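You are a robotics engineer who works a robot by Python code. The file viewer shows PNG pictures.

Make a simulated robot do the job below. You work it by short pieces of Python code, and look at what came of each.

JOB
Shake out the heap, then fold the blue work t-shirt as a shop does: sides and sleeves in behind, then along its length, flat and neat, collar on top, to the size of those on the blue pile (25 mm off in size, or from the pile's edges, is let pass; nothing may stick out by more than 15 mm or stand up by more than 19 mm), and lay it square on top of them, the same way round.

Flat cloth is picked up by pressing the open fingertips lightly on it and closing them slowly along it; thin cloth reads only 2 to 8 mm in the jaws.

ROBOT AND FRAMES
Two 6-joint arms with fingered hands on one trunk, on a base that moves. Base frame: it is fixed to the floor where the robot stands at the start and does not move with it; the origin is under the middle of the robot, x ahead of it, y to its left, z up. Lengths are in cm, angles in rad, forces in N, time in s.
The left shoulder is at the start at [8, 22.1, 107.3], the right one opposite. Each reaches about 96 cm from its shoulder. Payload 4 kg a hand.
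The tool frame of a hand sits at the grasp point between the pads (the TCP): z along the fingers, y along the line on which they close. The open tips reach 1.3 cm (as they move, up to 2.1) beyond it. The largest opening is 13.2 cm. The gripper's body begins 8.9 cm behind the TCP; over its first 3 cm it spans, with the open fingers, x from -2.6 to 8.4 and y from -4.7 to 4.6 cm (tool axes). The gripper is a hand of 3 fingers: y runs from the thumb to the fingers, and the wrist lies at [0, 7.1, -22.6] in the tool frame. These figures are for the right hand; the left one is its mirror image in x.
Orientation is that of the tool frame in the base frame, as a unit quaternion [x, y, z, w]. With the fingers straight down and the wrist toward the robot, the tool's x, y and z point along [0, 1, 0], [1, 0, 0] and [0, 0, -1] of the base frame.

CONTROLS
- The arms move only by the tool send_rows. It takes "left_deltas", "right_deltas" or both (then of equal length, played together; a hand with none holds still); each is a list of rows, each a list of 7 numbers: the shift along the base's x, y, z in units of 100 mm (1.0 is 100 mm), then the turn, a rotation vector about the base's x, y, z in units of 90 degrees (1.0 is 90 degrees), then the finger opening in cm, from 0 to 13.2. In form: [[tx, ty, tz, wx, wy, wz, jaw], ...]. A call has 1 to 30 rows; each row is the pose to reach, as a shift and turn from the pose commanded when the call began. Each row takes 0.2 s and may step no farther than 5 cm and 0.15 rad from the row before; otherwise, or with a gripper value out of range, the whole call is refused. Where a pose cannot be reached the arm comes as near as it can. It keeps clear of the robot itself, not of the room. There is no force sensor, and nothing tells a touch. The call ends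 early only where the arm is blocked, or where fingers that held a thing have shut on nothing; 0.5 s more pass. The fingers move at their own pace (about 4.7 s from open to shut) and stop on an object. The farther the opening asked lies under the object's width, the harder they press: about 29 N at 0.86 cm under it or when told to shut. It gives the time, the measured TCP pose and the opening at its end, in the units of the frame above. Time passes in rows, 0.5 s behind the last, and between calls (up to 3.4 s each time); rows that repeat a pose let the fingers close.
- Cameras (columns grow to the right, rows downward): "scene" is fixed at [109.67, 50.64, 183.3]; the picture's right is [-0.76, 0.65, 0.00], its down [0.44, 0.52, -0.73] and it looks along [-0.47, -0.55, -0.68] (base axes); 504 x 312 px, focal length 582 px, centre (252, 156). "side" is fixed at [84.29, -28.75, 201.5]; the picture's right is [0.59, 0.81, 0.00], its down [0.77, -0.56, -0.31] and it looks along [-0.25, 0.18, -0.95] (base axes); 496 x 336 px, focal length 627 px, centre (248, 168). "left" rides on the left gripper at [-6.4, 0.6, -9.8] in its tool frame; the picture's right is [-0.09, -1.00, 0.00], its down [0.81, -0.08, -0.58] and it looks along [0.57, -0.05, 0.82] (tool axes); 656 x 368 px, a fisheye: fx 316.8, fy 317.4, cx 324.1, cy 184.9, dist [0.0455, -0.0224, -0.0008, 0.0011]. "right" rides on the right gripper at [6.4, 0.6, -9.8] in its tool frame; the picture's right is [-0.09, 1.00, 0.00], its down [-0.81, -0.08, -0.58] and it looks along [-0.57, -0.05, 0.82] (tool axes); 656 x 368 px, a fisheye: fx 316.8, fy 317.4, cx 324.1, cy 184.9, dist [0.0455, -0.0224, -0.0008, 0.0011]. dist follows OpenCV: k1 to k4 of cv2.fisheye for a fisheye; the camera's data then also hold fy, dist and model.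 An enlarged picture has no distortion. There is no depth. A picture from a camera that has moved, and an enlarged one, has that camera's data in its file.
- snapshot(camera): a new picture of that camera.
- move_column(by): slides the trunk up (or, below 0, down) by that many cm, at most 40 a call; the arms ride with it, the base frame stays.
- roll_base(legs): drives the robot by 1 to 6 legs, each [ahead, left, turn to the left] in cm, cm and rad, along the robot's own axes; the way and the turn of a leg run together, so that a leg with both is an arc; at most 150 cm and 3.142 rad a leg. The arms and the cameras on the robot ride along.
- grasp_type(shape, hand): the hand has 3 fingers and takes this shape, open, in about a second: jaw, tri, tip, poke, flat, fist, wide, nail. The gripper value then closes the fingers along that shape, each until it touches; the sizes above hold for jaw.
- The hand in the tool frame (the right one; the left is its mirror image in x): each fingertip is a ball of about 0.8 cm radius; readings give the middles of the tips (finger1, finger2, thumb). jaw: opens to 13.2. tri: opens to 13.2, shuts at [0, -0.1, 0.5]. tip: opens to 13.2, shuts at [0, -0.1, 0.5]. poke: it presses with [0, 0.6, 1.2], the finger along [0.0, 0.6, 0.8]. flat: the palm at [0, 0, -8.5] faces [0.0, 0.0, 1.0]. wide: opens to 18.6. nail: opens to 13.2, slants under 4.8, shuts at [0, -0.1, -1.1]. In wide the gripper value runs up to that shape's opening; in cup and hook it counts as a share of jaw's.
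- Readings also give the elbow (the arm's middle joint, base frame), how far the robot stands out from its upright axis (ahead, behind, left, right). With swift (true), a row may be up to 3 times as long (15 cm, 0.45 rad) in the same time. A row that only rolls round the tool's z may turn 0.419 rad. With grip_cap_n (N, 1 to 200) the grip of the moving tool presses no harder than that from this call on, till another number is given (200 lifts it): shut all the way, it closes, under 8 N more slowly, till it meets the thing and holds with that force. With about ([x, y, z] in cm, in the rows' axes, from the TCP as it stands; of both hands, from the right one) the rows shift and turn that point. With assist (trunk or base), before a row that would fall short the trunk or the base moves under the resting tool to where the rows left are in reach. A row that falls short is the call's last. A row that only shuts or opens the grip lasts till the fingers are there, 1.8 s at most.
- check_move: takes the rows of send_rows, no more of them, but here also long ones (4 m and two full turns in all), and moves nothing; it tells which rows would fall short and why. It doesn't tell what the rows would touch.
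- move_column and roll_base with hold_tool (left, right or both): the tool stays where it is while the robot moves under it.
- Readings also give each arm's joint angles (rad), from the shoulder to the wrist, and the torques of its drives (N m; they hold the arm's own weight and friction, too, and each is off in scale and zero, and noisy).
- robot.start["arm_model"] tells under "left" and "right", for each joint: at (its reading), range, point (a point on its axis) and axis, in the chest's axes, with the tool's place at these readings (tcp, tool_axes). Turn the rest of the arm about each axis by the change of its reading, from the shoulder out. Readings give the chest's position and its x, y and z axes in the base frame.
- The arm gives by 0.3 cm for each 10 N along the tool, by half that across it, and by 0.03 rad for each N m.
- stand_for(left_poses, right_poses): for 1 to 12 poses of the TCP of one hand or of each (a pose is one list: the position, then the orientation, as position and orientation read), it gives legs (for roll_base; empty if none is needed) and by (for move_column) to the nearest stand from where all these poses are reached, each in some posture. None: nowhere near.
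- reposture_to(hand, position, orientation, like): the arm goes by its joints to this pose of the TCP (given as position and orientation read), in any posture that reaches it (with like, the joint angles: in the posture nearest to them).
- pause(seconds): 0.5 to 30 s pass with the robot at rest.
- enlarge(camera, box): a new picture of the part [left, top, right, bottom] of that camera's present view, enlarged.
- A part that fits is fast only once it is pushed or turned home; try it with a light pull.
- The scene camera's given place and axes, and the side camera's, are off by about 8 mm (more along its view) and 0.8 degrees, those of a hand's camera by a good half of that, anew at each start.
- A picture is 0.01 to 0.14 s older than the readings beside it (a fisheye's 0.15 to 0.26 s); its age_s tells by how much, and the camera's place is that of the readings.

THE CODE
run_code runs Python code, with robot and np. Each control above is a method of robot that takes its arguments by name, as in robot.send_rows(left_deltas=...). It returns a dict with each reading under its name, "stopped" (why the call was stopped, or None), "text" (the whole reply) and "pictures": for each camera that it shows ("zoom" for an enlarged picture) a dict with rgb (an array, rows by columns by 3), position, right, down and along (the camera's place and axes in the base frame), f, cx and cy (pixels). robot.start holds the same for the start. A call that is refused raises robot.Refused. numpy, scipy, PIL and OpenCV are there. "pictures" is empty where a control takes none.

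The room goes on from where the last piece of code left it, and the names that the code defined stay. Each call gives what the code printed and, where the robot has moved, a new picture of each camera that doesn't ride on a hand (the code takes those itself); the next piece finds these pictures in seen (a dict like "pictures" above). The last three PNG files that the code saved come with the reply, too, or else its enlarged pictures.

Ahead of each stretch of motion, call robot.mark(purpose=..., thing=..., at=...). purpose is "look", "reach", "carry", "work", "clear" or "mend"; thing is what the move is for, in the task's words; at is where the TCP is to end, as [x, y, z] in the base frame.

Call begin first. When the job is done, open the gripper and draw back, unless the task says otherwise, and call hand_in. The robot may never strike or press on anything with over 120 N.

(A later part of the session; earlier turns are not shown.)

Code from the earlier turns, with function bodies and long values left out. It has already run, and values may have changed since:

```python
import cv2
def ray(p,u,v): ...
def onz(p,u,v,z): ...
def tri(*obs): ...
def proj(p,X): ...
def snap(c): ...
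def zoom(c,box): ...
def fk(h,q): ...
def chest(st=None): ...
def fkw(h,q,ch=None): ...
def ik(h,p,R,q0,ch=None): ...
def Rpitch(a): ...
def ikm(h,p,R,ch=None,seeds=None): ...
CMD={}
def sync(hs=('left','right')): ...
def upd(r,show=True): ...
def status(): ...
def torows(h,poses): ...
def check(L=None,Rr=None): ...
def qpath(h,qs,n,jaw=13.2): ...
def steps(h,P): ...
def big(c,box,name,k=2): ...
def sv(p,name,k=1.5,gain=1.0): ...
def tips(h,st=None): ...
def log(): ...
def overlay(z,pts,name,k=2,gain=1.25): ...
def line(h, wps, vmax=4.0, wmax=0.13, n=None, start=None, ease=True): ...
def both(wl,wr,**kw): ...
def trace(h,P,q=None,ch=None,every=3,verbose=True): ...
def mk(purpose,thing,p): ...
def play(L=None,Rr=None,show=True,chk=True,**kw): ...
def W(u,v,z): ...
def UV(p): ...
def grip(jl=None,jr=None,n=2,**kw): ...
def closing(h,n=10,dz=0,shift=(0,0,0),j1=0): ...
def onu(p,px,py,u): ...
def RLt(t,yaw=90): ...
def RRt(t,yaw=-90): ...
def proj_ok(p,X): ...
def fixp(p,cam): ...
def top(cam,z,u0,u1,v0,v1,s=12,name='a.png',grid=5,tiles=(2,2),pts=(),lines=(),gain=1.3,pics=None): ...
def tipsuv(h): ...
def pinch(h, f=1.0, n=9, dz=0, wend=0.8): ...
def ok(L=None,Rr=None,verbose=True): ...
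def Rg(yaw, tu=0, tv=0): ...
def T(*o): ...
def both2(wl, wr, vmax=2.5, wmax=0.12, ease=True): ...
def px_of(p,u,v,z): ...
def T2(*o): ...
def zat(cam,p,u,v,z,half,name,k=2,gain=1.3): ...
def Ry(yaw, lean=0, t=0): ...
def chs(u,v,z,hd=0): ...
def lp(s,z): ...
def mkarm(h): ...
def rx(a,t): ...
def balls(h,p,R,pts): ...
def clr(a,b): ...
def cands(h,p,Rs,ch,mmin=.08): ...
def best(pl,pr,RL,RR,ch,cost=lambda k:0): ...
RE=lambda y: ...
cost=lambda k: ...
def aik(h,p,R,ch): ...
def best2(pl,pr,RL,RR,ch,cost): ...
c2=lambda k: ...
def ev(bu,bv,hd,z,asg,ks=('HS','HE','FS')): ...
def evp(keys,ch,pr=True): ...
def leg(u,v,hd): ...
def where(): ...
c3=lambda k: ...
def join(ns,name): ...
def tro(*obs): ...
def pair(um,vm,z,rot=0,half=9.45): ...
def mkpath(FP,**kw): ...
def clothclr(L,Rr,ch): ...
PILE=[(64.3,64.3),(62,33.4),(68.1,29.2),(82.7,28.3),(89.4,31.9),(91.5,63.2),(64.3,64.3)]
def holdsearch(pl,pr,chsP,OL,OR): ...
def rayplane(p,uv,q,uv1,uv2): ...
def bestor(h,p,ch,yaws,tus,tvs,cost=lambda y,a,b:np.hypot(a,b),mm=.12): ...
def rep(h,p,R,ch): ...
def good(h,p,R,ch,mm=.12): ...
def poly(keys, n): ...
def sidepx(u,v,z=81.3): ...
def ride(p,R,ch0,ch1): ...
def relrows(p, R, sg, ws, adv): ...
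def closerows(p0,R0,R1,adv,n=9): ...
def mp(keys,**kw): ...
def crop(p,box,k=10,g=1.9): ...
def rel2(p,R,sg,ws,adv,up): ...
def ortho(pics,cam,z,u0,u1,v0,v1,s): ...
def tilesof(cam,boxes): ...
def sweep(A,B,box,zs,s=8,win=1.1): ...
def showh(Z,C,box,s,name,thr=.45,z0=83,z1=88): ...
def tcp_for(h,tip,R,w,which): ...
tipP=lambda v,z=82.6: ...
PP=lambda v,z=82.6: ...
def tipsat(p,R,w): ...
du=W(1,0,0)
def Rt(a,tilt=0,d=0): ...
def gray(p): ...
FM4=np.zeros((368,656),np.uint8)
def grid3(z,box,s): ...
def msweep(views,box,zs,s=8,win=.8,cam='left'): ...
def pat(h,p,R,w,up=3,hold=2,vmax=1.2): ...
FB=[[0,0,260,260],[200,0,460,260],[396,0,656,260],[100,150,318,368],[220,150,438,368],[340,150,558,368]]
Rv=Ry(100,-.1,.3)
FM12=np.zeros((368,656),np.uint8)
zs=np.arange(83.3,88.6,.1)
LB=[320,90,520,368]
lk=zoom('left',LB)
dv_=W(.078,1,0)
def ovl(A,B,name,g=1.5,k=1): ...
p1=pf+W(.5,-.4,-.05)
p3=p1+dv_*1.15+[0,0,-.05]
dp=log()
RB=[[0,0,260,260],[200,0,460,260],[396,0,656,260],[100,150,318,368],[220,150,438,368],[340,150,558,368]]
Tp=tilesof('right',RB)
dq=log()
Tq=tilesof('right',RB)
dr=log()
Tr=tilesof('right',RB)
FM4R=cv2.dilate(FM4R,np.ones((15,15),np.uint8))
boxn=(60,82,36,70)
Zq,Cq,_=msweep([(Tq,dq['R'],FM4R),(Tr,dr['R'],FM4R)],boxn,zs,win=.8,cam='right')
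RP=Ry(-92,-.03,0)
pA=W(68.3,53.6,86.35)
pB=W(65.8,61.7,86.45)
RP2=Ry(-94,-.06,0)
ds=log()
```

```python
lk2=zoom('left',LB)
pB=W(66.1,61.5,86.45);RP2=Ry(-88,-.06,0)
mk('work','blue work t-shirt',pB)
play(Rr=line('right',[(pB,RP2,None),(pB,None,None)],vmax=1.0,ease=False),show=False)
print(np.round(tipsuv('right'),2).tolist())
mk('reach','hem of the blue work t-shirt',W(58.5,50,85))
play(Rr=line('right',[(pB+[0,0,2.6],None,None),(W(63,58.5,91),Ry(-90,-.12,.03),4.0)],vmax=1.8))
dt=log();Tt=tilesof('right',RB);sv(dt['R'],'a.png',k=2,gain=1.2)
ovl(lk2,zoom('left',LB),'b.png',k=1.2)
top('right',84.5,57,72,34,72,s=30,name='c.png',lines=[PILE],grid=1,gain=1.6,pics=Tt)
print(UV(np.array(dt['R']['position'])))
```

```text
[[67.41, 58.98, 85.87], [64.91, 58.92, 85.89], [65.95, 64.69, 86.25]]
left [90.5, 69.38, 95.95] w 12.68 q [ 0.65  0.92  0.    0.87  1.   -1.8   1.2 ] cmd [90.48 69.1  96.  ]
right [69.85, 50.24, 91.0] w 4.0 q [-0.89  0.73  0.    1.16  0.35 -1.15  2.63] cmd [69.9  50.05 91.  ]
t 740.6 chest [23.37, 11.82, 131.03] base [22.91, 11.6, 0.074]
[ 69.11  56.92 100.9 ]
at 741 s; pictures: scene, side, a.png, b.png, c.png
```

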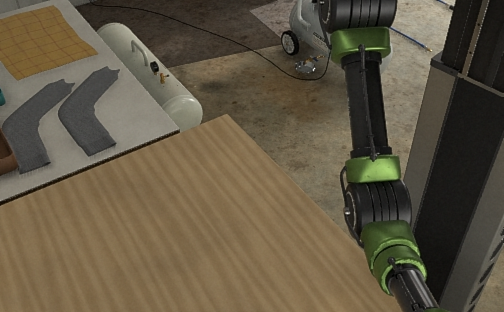

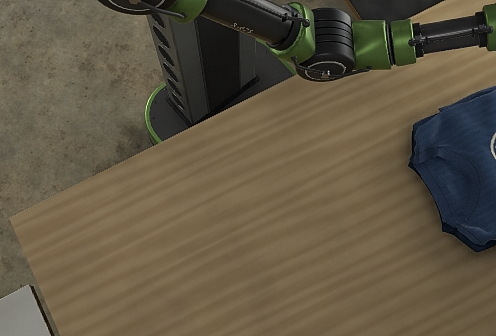

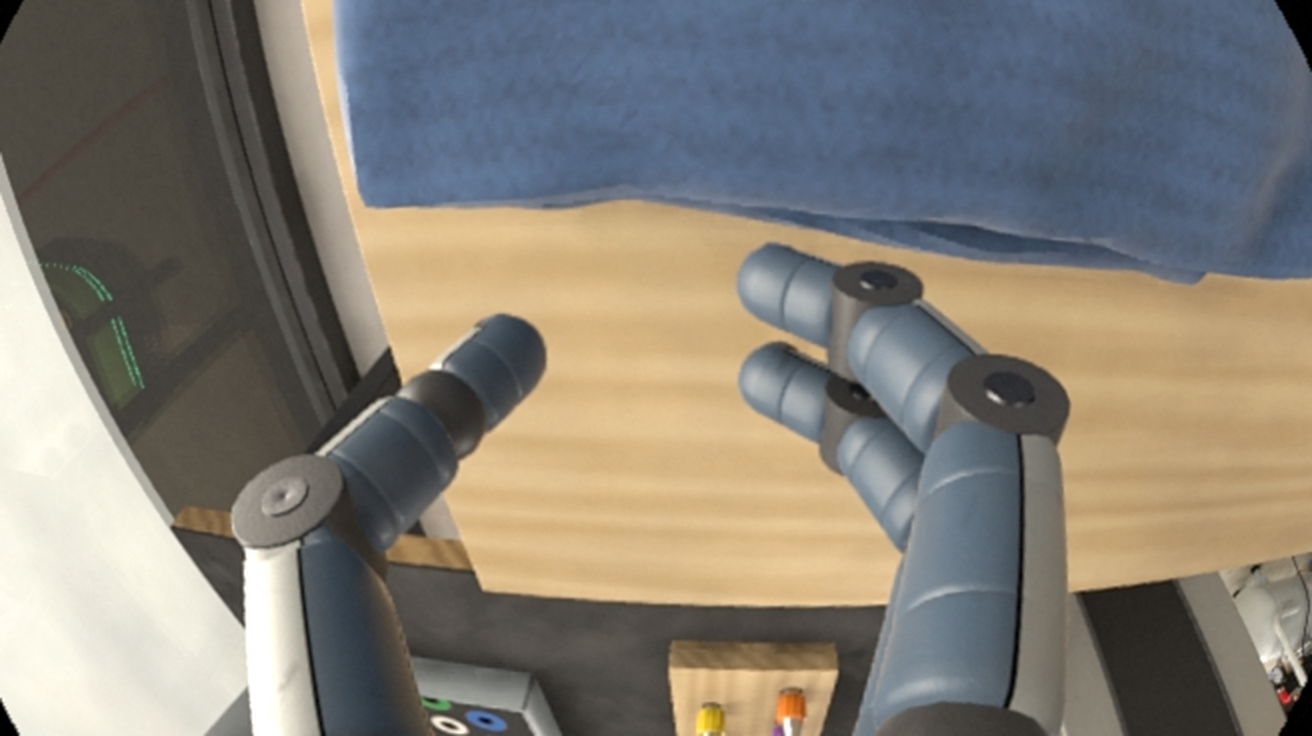

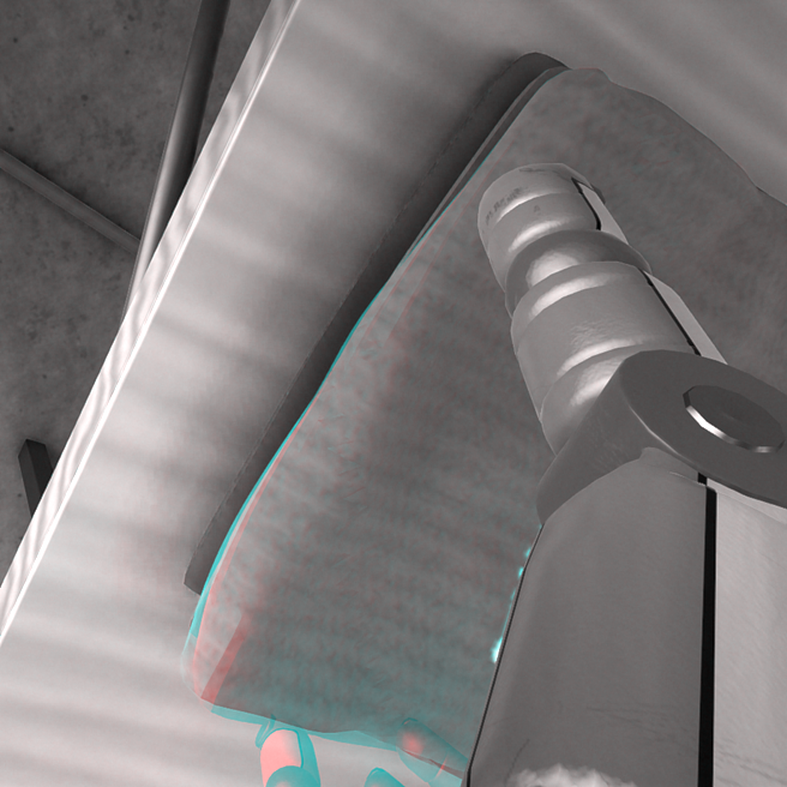

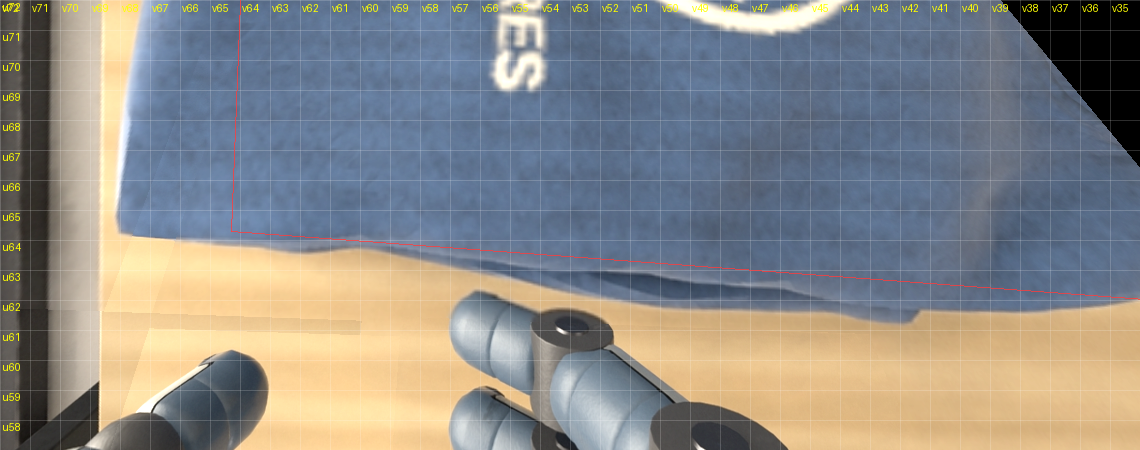

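```python
RH=Ry(-104,-.05,.25);wH=5.6
pe=tcp_for('right',W(61.4,43.0,84.35),RH,wH,'f1');p0=pe-du*2.4
print(tipsat(pe,RH,wH))
print(evp([((CMD['left'][0],CMD['left'][1]),(p,RH)) for p in (p0+[0,0,4],p0,pe)],chest()))
mk('reach','hem of the blue work t-shirt',p0)
play(Rr=line('right',[(p0+W(.3,2,4.5),RH,wH),(p0,None,None)],vmax=2.0))
print(np.round(tipsuv('right'),2).tolist())
du_=log();Tu=tilesof('right',RB);sv(du_['R'],'a.png',k=2,gain=1.2)
top('right',84.2,55,68,34,62,s=40,name='b.png',lines=[PILE],grid=1,gain=1.6,pics=Tu)
print(UV(np.array(du_['R']['position'])))
```

```text
[[61.4  43.   84.35]
 [59.15 43.58 83.76]
 [61.94 50.28 84.51]]
['m0.21/0.09 c7.8 e111/97', 'm0.21/0.08 c9.2 e111/96', 'm0.21/0.12 c10.3 e111/97']
left [90.49, 69.38, 95.95] w 12.68 q [ 0.65  0.92  0.    0.87  1.   -1.8   1.2 ] cmd [90.48 69.1  96.  ]
right [64.04, 39.27, 84.74] w 5.54 q [-1.01  0.34  0.    1.62 -0.11 -1.18  2.93] cmd [64.05 38.99 84.72]
t 743.3 chest [23.33, 11.78, 131.03] base [22.91, 11.61, 0.074]
[[58.97, 43.36, 84.42], [56.71, 43.89, 83.84], [59.48, 50.67, 84.51]]
[62.04 45.04 95.8 ]
at 743 s; pictures: scene, side, a.png, b.png
```

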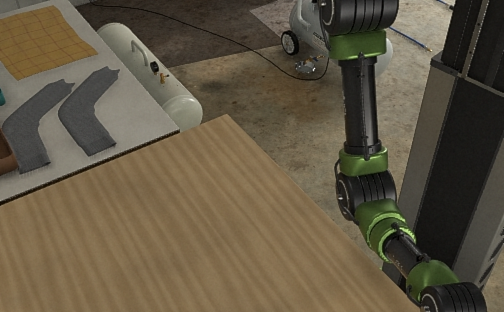

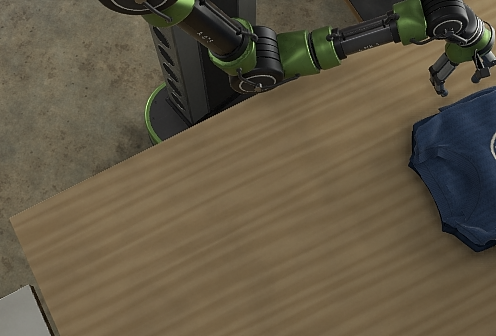

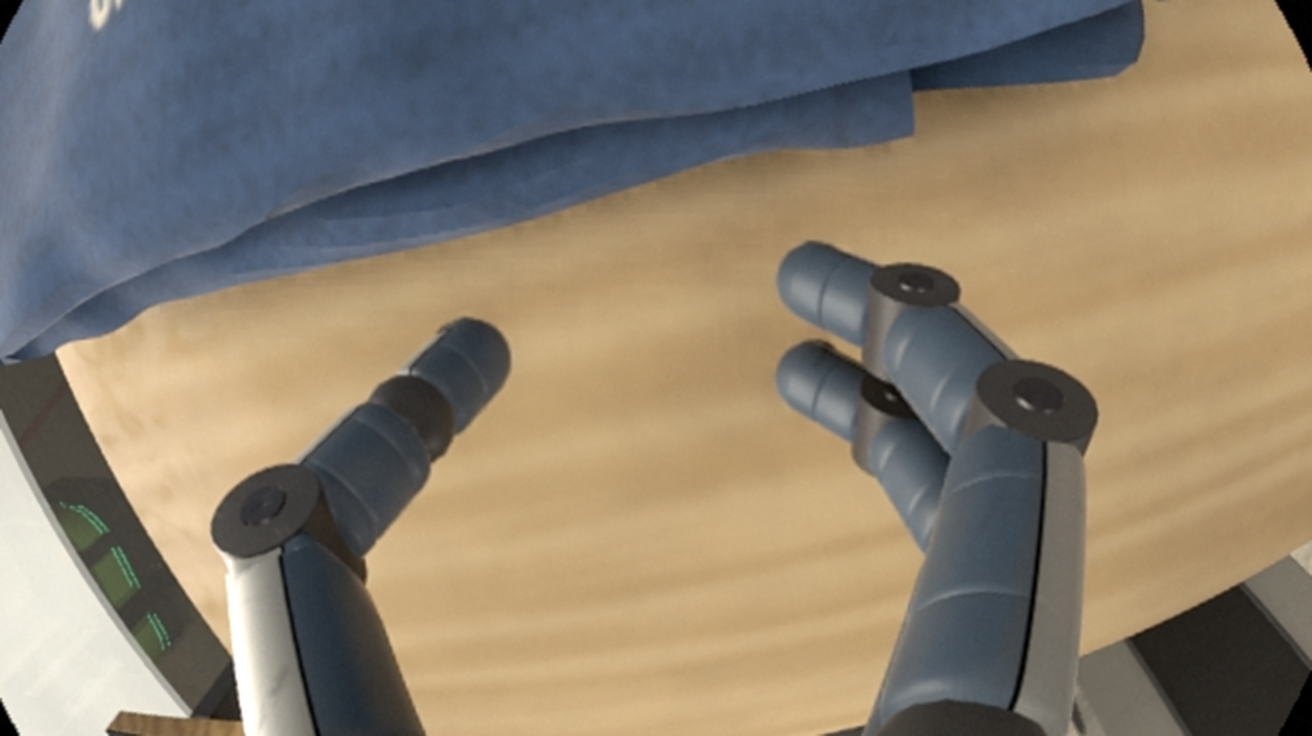

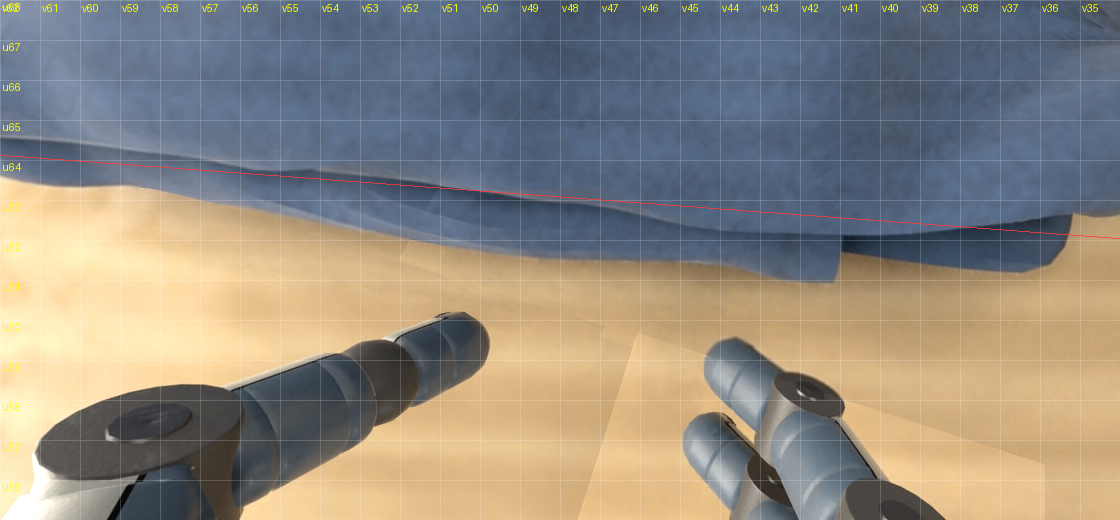

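```python
sk=zoom('side',[400,70,496,170])
pa=p0+W(1.0,-.8,-.22);pb=p0+W(2.8,-.9,-.2)
mk('work','hem of the blue work t-shirt',pb)
play(Rr=line('right',[(pa,None,None),(pb,None,None)],vmax=.45,ease=False))
print(np.round(tipsuv('right'),2).tolist())
dv=log();Tv=tilesof('right',RB);sv(dv['R'],'a.png',k=2,gain=1.2)
top('right',84.2,55,68,34,62,s=40,name='b.png',lines=[PILE],grid=1,gain=1.6,pics=Tv)
ovl(sk,zoom('side',[400,70,496,170]),'c.png',k=1.6)
```

```text
left [90.46, 69.38, 95.96] w 12.68 q [ 0.65  0.92  0.    0.87  1.   -1.8   1.2 ] cmd [90.48 69.1  96.  ]
right [66.69, 37.99, 84.55] w 5.61 q [-0.95  0.35  0.    1.6  -0.07 -1.17  2.87] cmd [66.71 37.74 84.52]
t 745.4 chest [23.29, 11.77, 131.04] base [22.91, 11.61, 0.074]
[[61.67, 42.25, 84.15], [59.49, 42.96, 83.66], [62.28, 49.74, 84.31]]
at 745 s; pictures: scene, side, a.png, b.png, c.png
```

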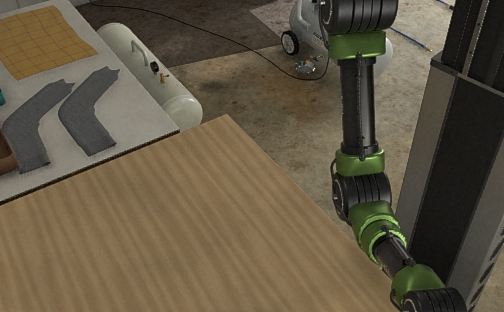

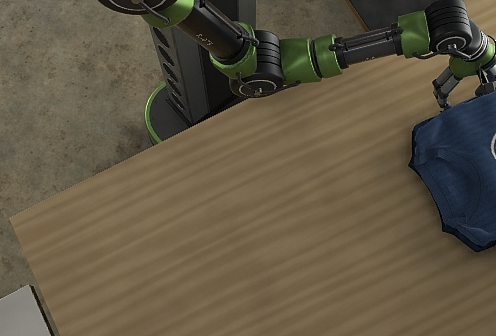

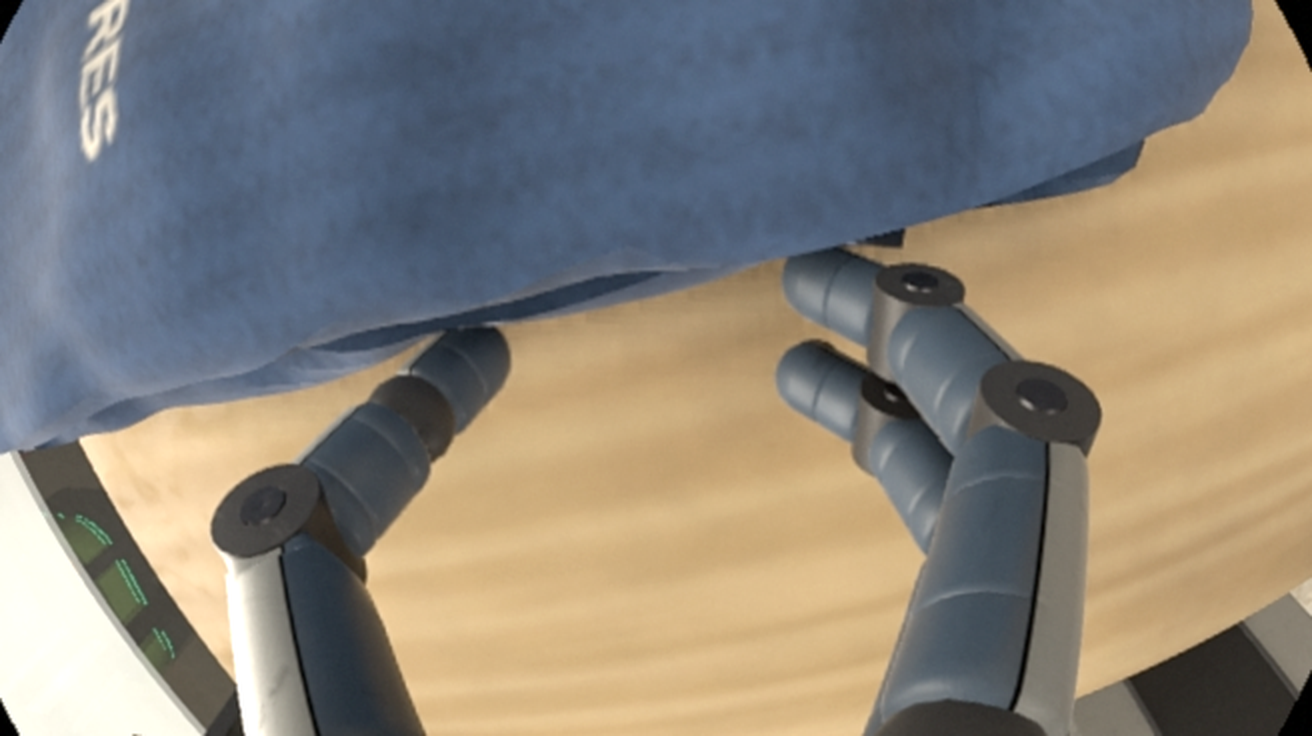

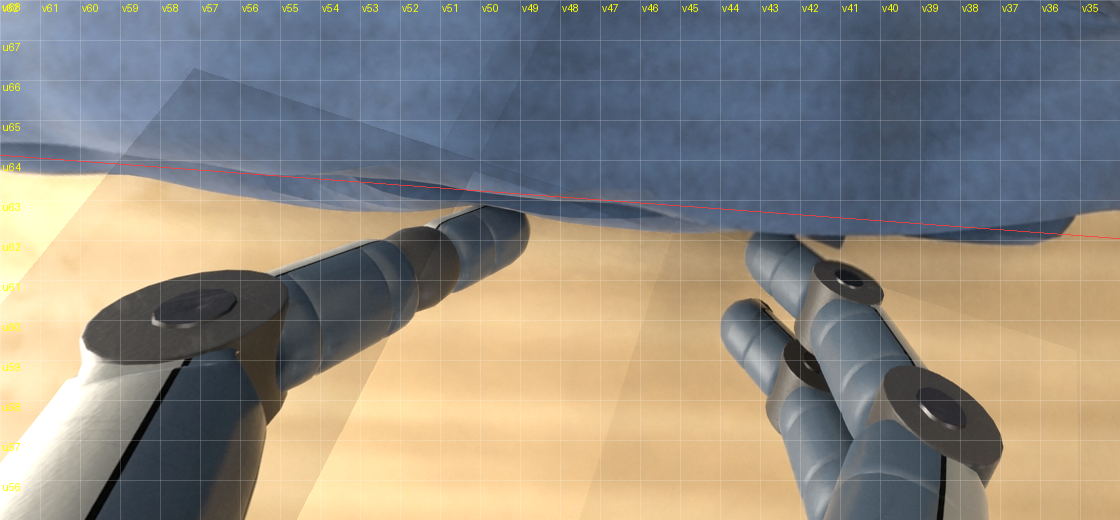

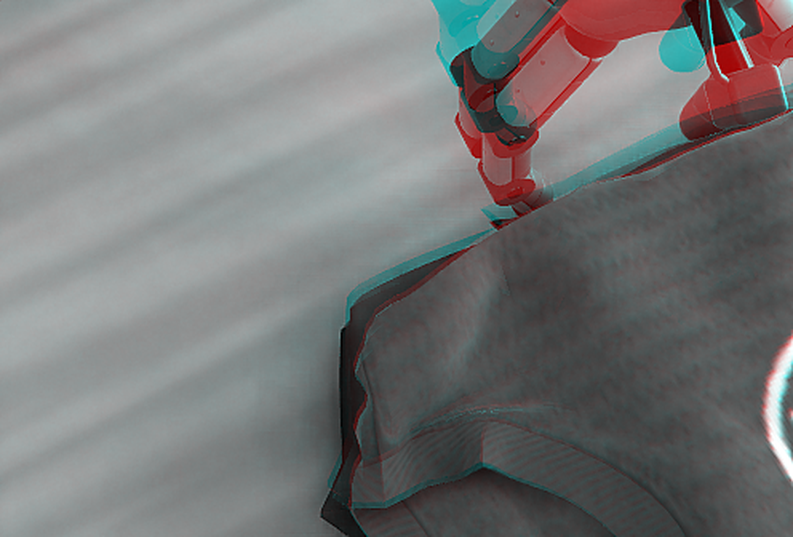

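```python
mk('clear','hem of the blue work t-shirt',p0+[0,0,1.5])
pr_=p0+W(0,-.5,1.0)
play(Rr=line('right',[(pb+W(-1.2,0,.1),None,None),(pr_,None,None)],vmax=.8,ease=False))
dw=log();Tw=tilesof('right',RB);sv(dw['R'],'a.png',k=2,gain=1.2)
top('right',84.2,55,68,34,70,s=36,name='b.png',lines=[PILE],grid=1,gain=1.6,pics=Tw)
ovl(sk,zoom('side',[400,70,496,170]),'c.png',k=1.6)
```

```text
left [90.48, 69.38, 95.95] w 12.68 q [ 0.65  0.92  0.    0.87  1.   -1.8   1.2 ] cmd [90.48 69.1  96.  ]
right [63.99, 38.72, 85.75] w 5.57 q [-1.    0.34  0.    1.66 -0.11 -1.22  2.92] cmd [63.99 38.49 85.72]
t 746.7 chest [23.32, 11.78, 131.03] base [22.91, 11.61, 0.074]
at 747 s; pictures: scene, side, a.png, b.png, c.png
```

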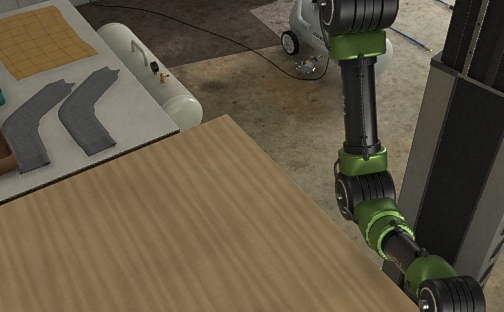

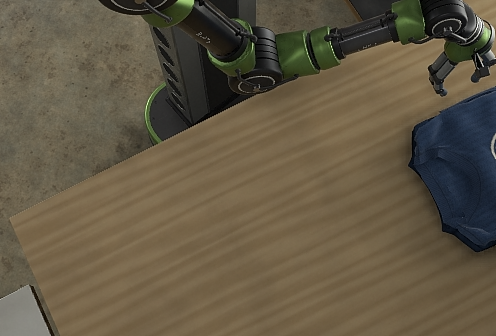

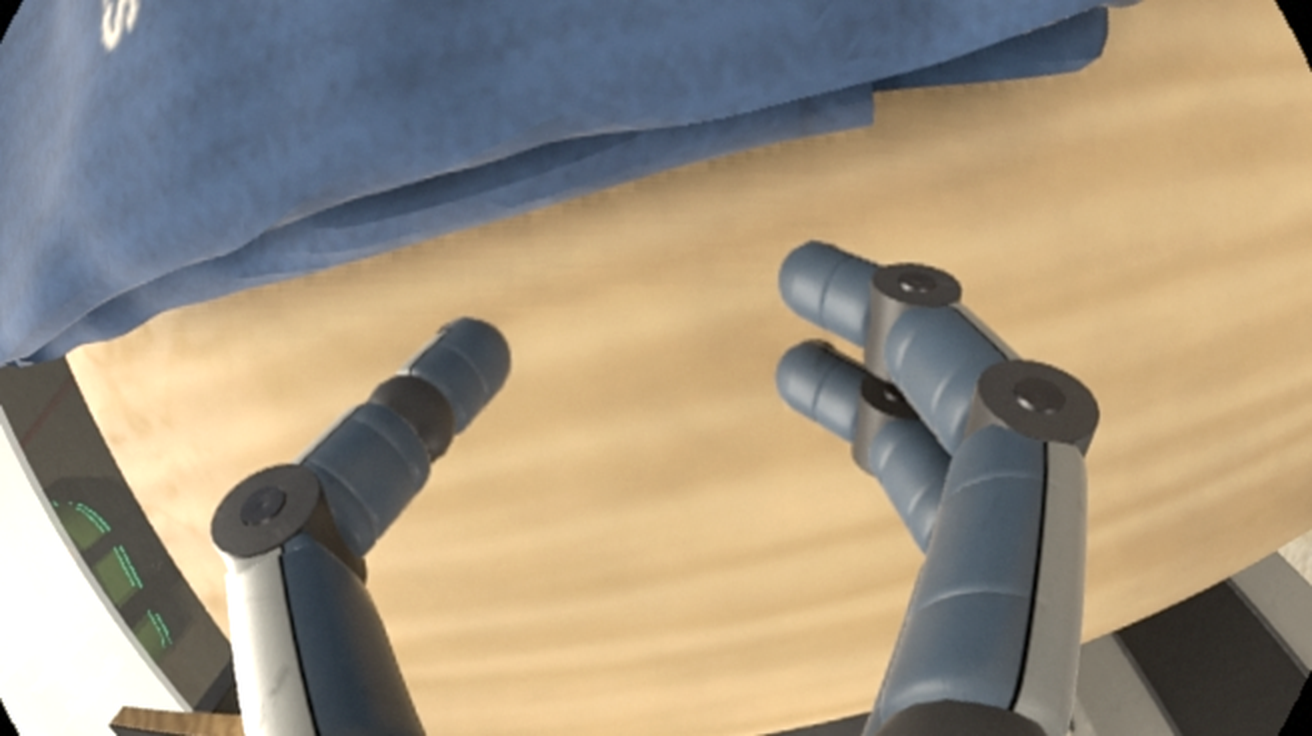

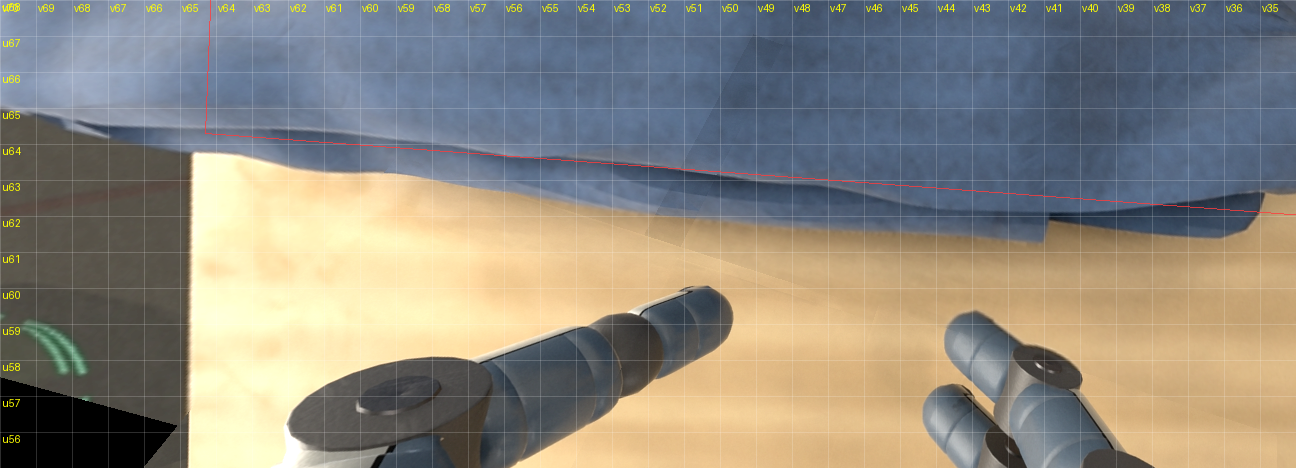

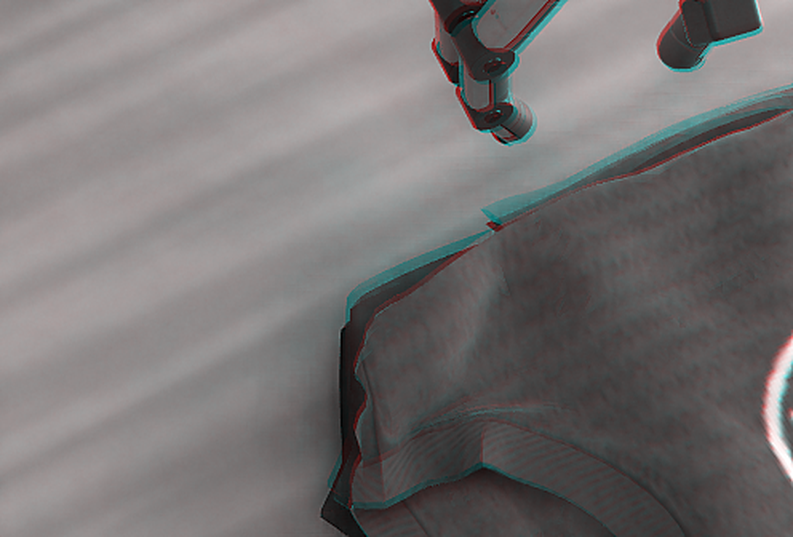

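```python
sk=zoom('side',[400,70,496,170])
RH2=Ry(-104,-.02,.35)
pe=tcp_for('right',W(63.35,53.0,84.45),RH2,wH,'th')
print(tipsat(pe,RH2,wH))
pa=pe+W(-2.5,0,-.15)
print(evp([((CMD['left'][0],CMD['left'][1]),(p,RH2)) for p in (pa,pe)],chest()))
mk('work','hem of the blue work t-shirt',pe)
play(Rr=line('right',[(pa,RH2,None)],vmax=1.2,ease=False)+line('right',[(pe+W(-1.2,0,-.12),None,None),(pe,None,None)],vmax=.45,ease=False,start=[pa,RH2,wH]))
print(np.round(tipsuv('right'),2).tolist())
dv=log();sv(dv['R'],'a.png',k=2,gain=1.2)
ovl(sk,zoom('side',[400,70,496,170]),'c.png',k=1.6)
```

```text
[[62.76 45.73 84.63]
 [60.57 46.28 83.8 ]
 [63.35 53.   84.45]]
['m0.21/0.06 c6.2 e111/98', 'm0.21/0.11 c7.2 e111/98']
left [90.45, 69.39, 95.96] w 12.68 q [ 0.65  0.92  0.    0.87  1.   -1.8   1.2 ] cmd [90.48 69.1  96.  ]
right [68.01, 41.46, 84.8] w 5.57 q [-1.    0.45  0.    1.44 -0.2  -1.12  2.9 ] cmd [68.13 41.23 84.76]
t 749.2 chest [23.29, 11.8, 131.04] base [22.91, 11.61, 0.074]
[[62.67, 45.97, 84.74], [60.44, 46.53, 83.9], [63.18, 53.33, 84.47]]
at 749 s; pictures: scene, side, a.png, c.png
```

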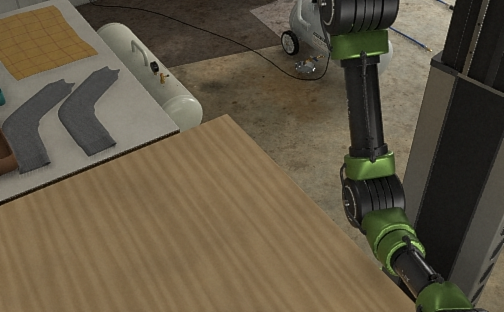

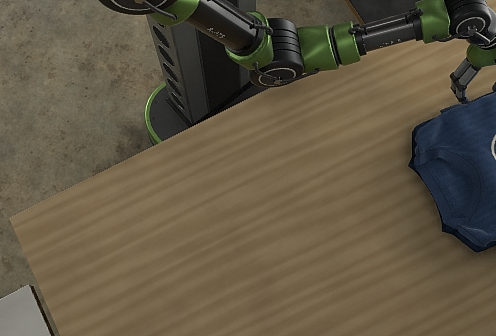

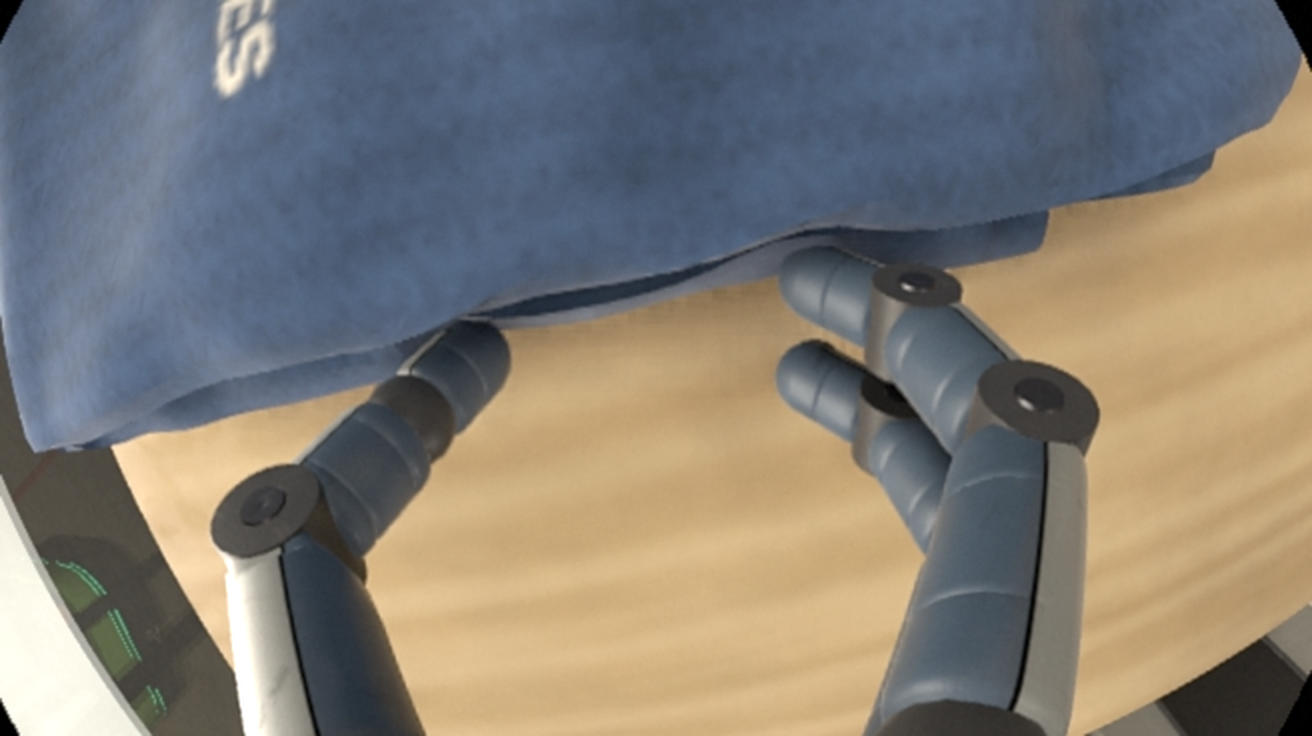

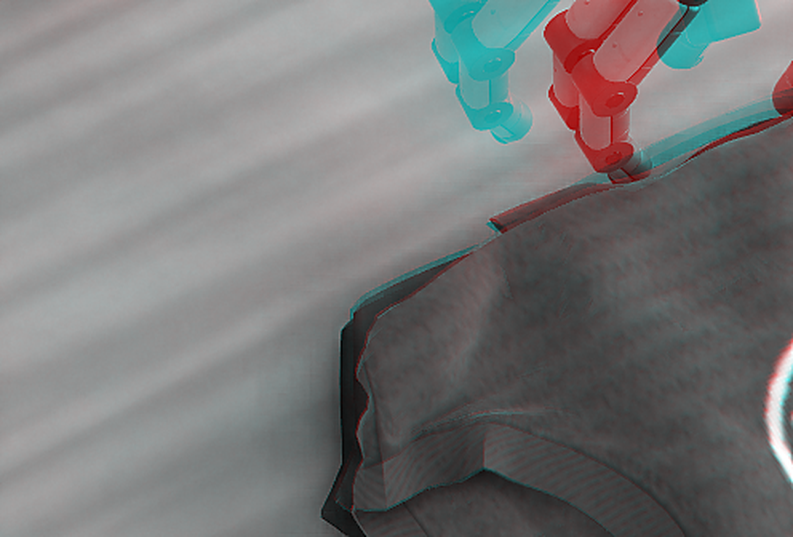

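```python
pr_=pe+W(-3.6,0,1.3)
mk('clear','hem of the blue work t-shirt',pr_)
play(Rr=line('right',[(pe+W(-1.9,0,0),None,None),(pr_,RH,None)],vmax=.8,ease=False))
dw=log();Tw=tilesof('right',RB);sv(dw['R'],'a.png',k=2,gain=1.2)
print(UV(np.array(dw['R']['position'])))
top('right',84.2,57,68,34,70,s=36,name='b.png',lines=[PILE],grid=1,gain=1.6,pics=Tw)
ovl(sk,zoom('side',[400,70,496,170]),'c.png',k=1.6)
```

```text
left [90.49, 69.39, 95.95] w 12.68 q [ 0.65  0.92  0.    0.87  1.   -1.8   1.2 ] cmd [90.48 69.1  96.  ]
right [64.54, 41.89, 86.04] w 5.59 q [-1.03  0.42  0.    1.54 -0.13 -1.18  2.95] cmd [64.56 41.69 86.06]
t 751.1 chest [23.33, 11.79, 131.03] base [22.91, 11.61, 0.074]
[62.18 47.72 97.13]
at 751 s; pictures: scene, side, a.png, b.png, c.png
```

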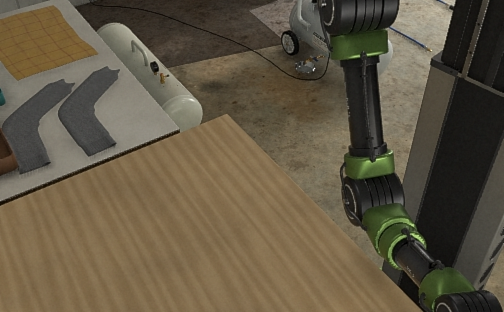

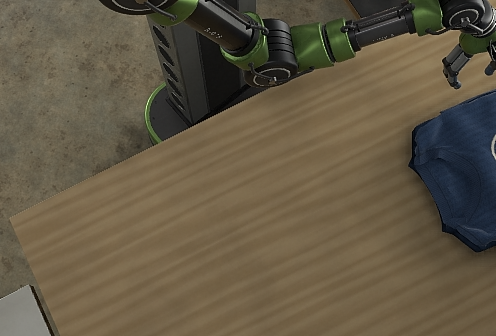

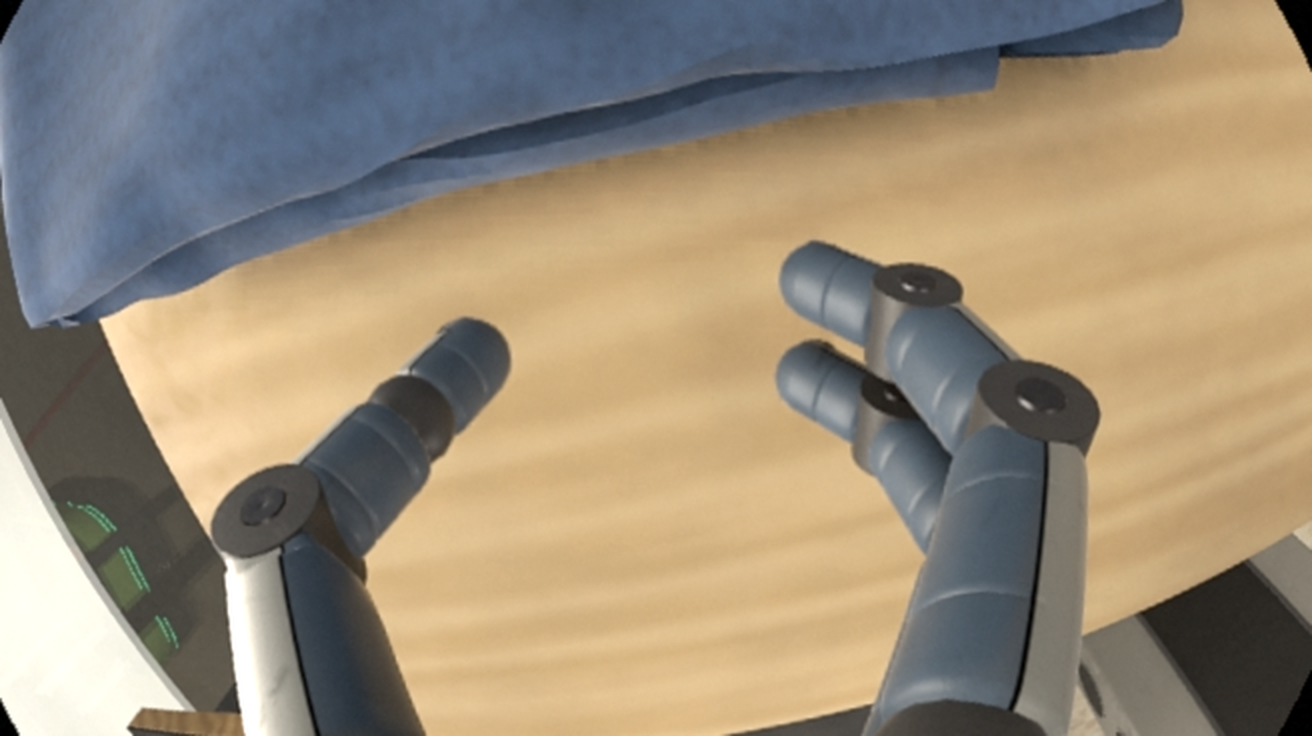

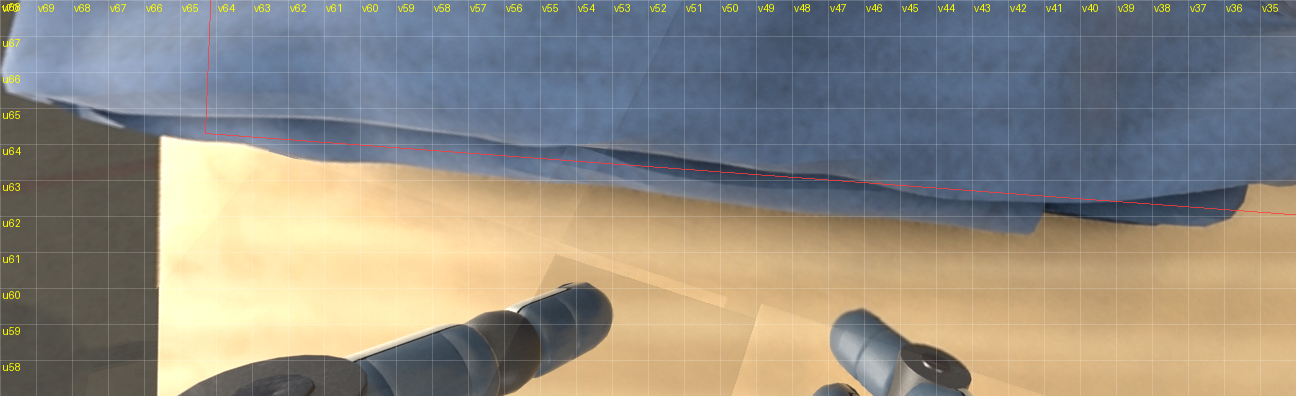

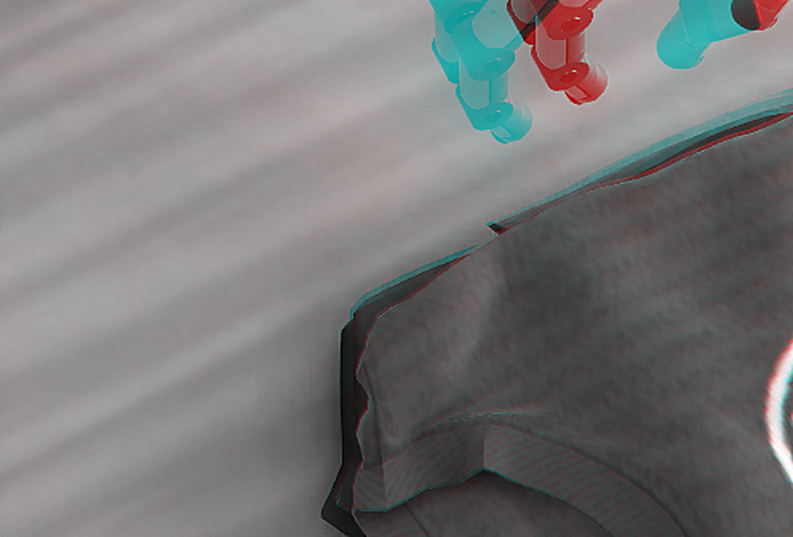

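```python
ch=chest()
k1=((W(83,66,98),Rv),(W(61,40,97),Ry(-90,-.45,.4)))
k2=((W(83,56,103),Ry(102,-.1,.4)),(W(62,28,100),Ry(-85,-.5,.45)))
print(evp([k1,k2],ch))
mk('clear','blue work t-shirt',k1[1][0])
L,Rr=both2([(k1[0][0],k1[0][1],12.5)],[(k1[1][0],k1[1][1],9.5)],vmax=1.6)
play(L=L,Rr=Rr)
dx=log();TxL=tilesof('left',FB);TxR=tilesof('right',RB)
sv(dx['L'],'a.png',k=2,gain=1.2);sv(dx['R'],'b.png',k=2,gain=1.2)
top('left',85.0,58,96,55,75,s=24,name='c.png',lines=[PILE],grid=1,pics=TxL)
print(UV(np.array(dx['L']['position'])),UV(np.array(dx['R']['position'])))
```

```text
['m0.03/0.39 c9.7 e107/93', 'm0.07/0.11 c16.7 e103/93']
left [90.68, 55.22, 98.0] w 12.68 q [ 0.44  0.79  0.    1.23  0.94 -1.98  1.42] cmd [90.69 54.96 98.  ]
right [65.55, 32.2, 97.0] w 9.41 q [-0.8   0.08  0.    2.18  0.33 -1.09  2.45] cmd [65.58 31.95 97.  ]
t 754.3 chest [23.32, 11.66, 131.03] base [22.91, 11.61, 0.074]
[ 85.78  68.46 109.11] [ 63.26  34.95 107.28]
at 754 s; pictures: scene, side, a.png, b.png, c.png
```

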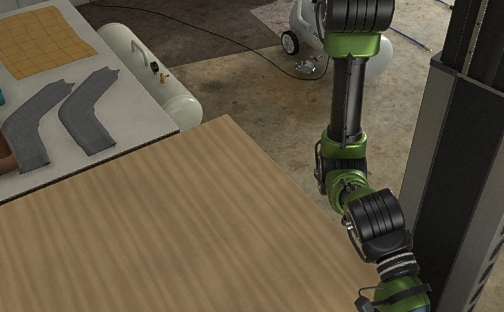

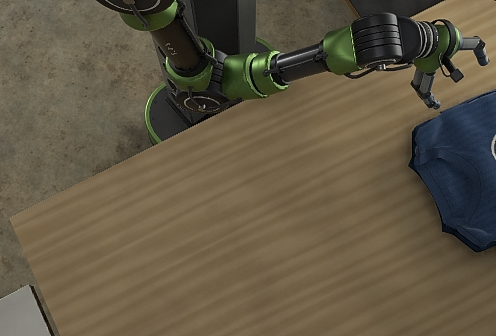

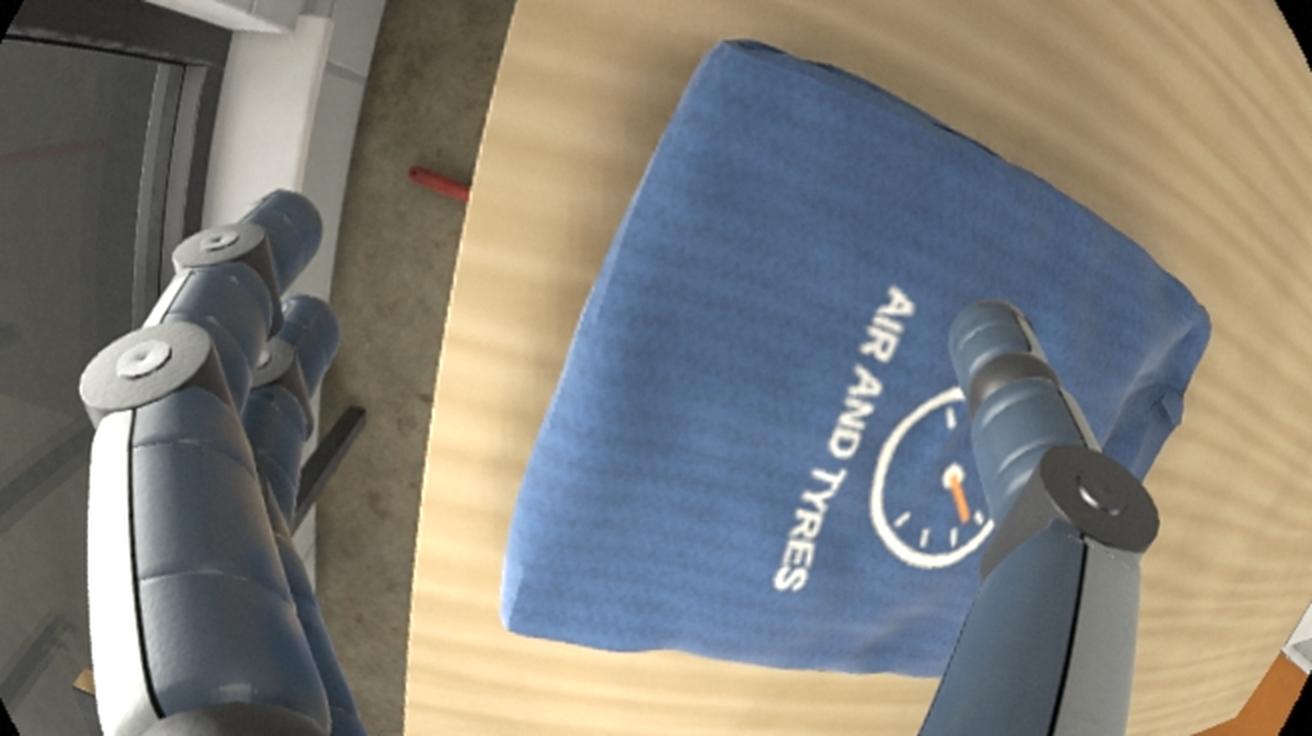

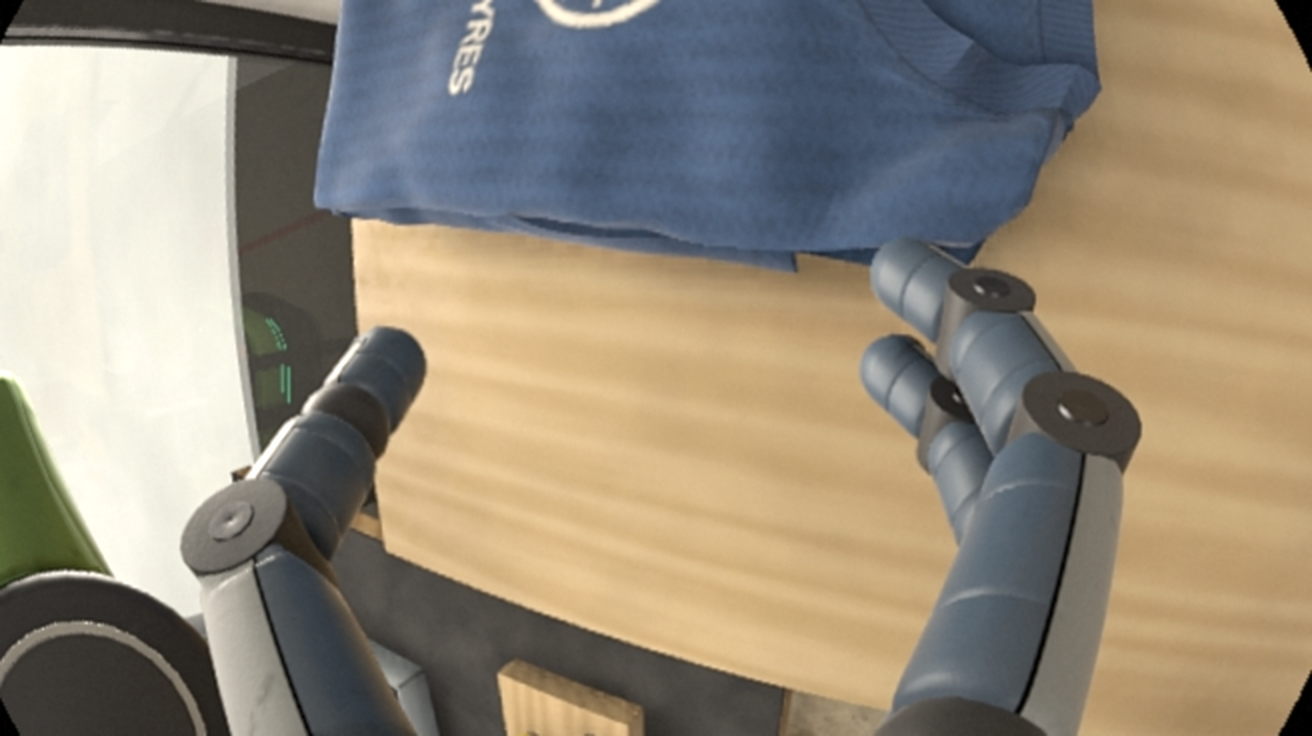

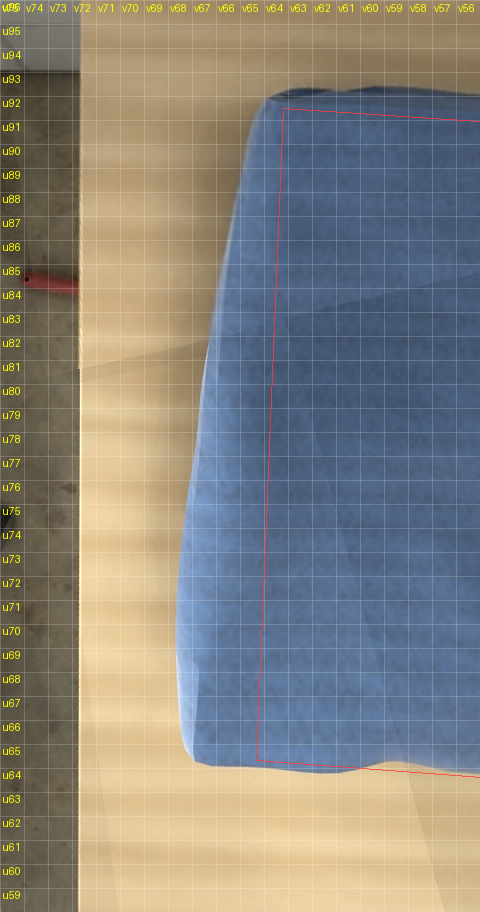

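```python
k2=((W(83,54,102),Ry(104,-.12,.4)),(W(62,26,100),Ry(-85,-.5,.4)))
print(evp([k2],chest()))
mk('clear','blue work t-shirt',k2[1][0])
L,Rr=both2([(k2[0][0],k2[0][1],12.5)],[(k2[1][0],k2[1][1],12.5)],vmax=2.2)
play(L=L,Rr=Rr)
dy=log();TyL=tilesof('left',FB);TyR=tilesof('right',RB)
sv(dy['L'],'a.png',k=2,gain=1.2)
box=(61,93,26,70)
Zy,Cy,_=msweep([(TxL,dx['L'],FM12),(TyL,dy['L'],FM12)],box,zs,win=.9);showh(Zy,Cy,box,8,'b.png',thr=.25,z0=84,z1=88)
sv(zoom('side',[400,80,496,260]),'c.png',k=1.6,gain=1.8)
```

```text
['m0.11/0.10 c18.0 e102/93']
left [89.12, 43.24, 101.98] w 12.68 q [ 0.27  0.61  0.    1.68  0.96 -1.9   1.7 ] cmd [ 89.17  43.05 102.  ]
right [64.83, 18.13, 100.07] w 12.47 q [-0.39 -0.11  0.    2.47  0.81 -1.34  2.17] cmd [ 64.79  17.94 100.  ]
t 757.1 chest [23.28, 11.55, 131.04] base [22.91, 11.61, 0.074]
at 757 s; pictures: scene, side, a.png, b.png, c.png
```

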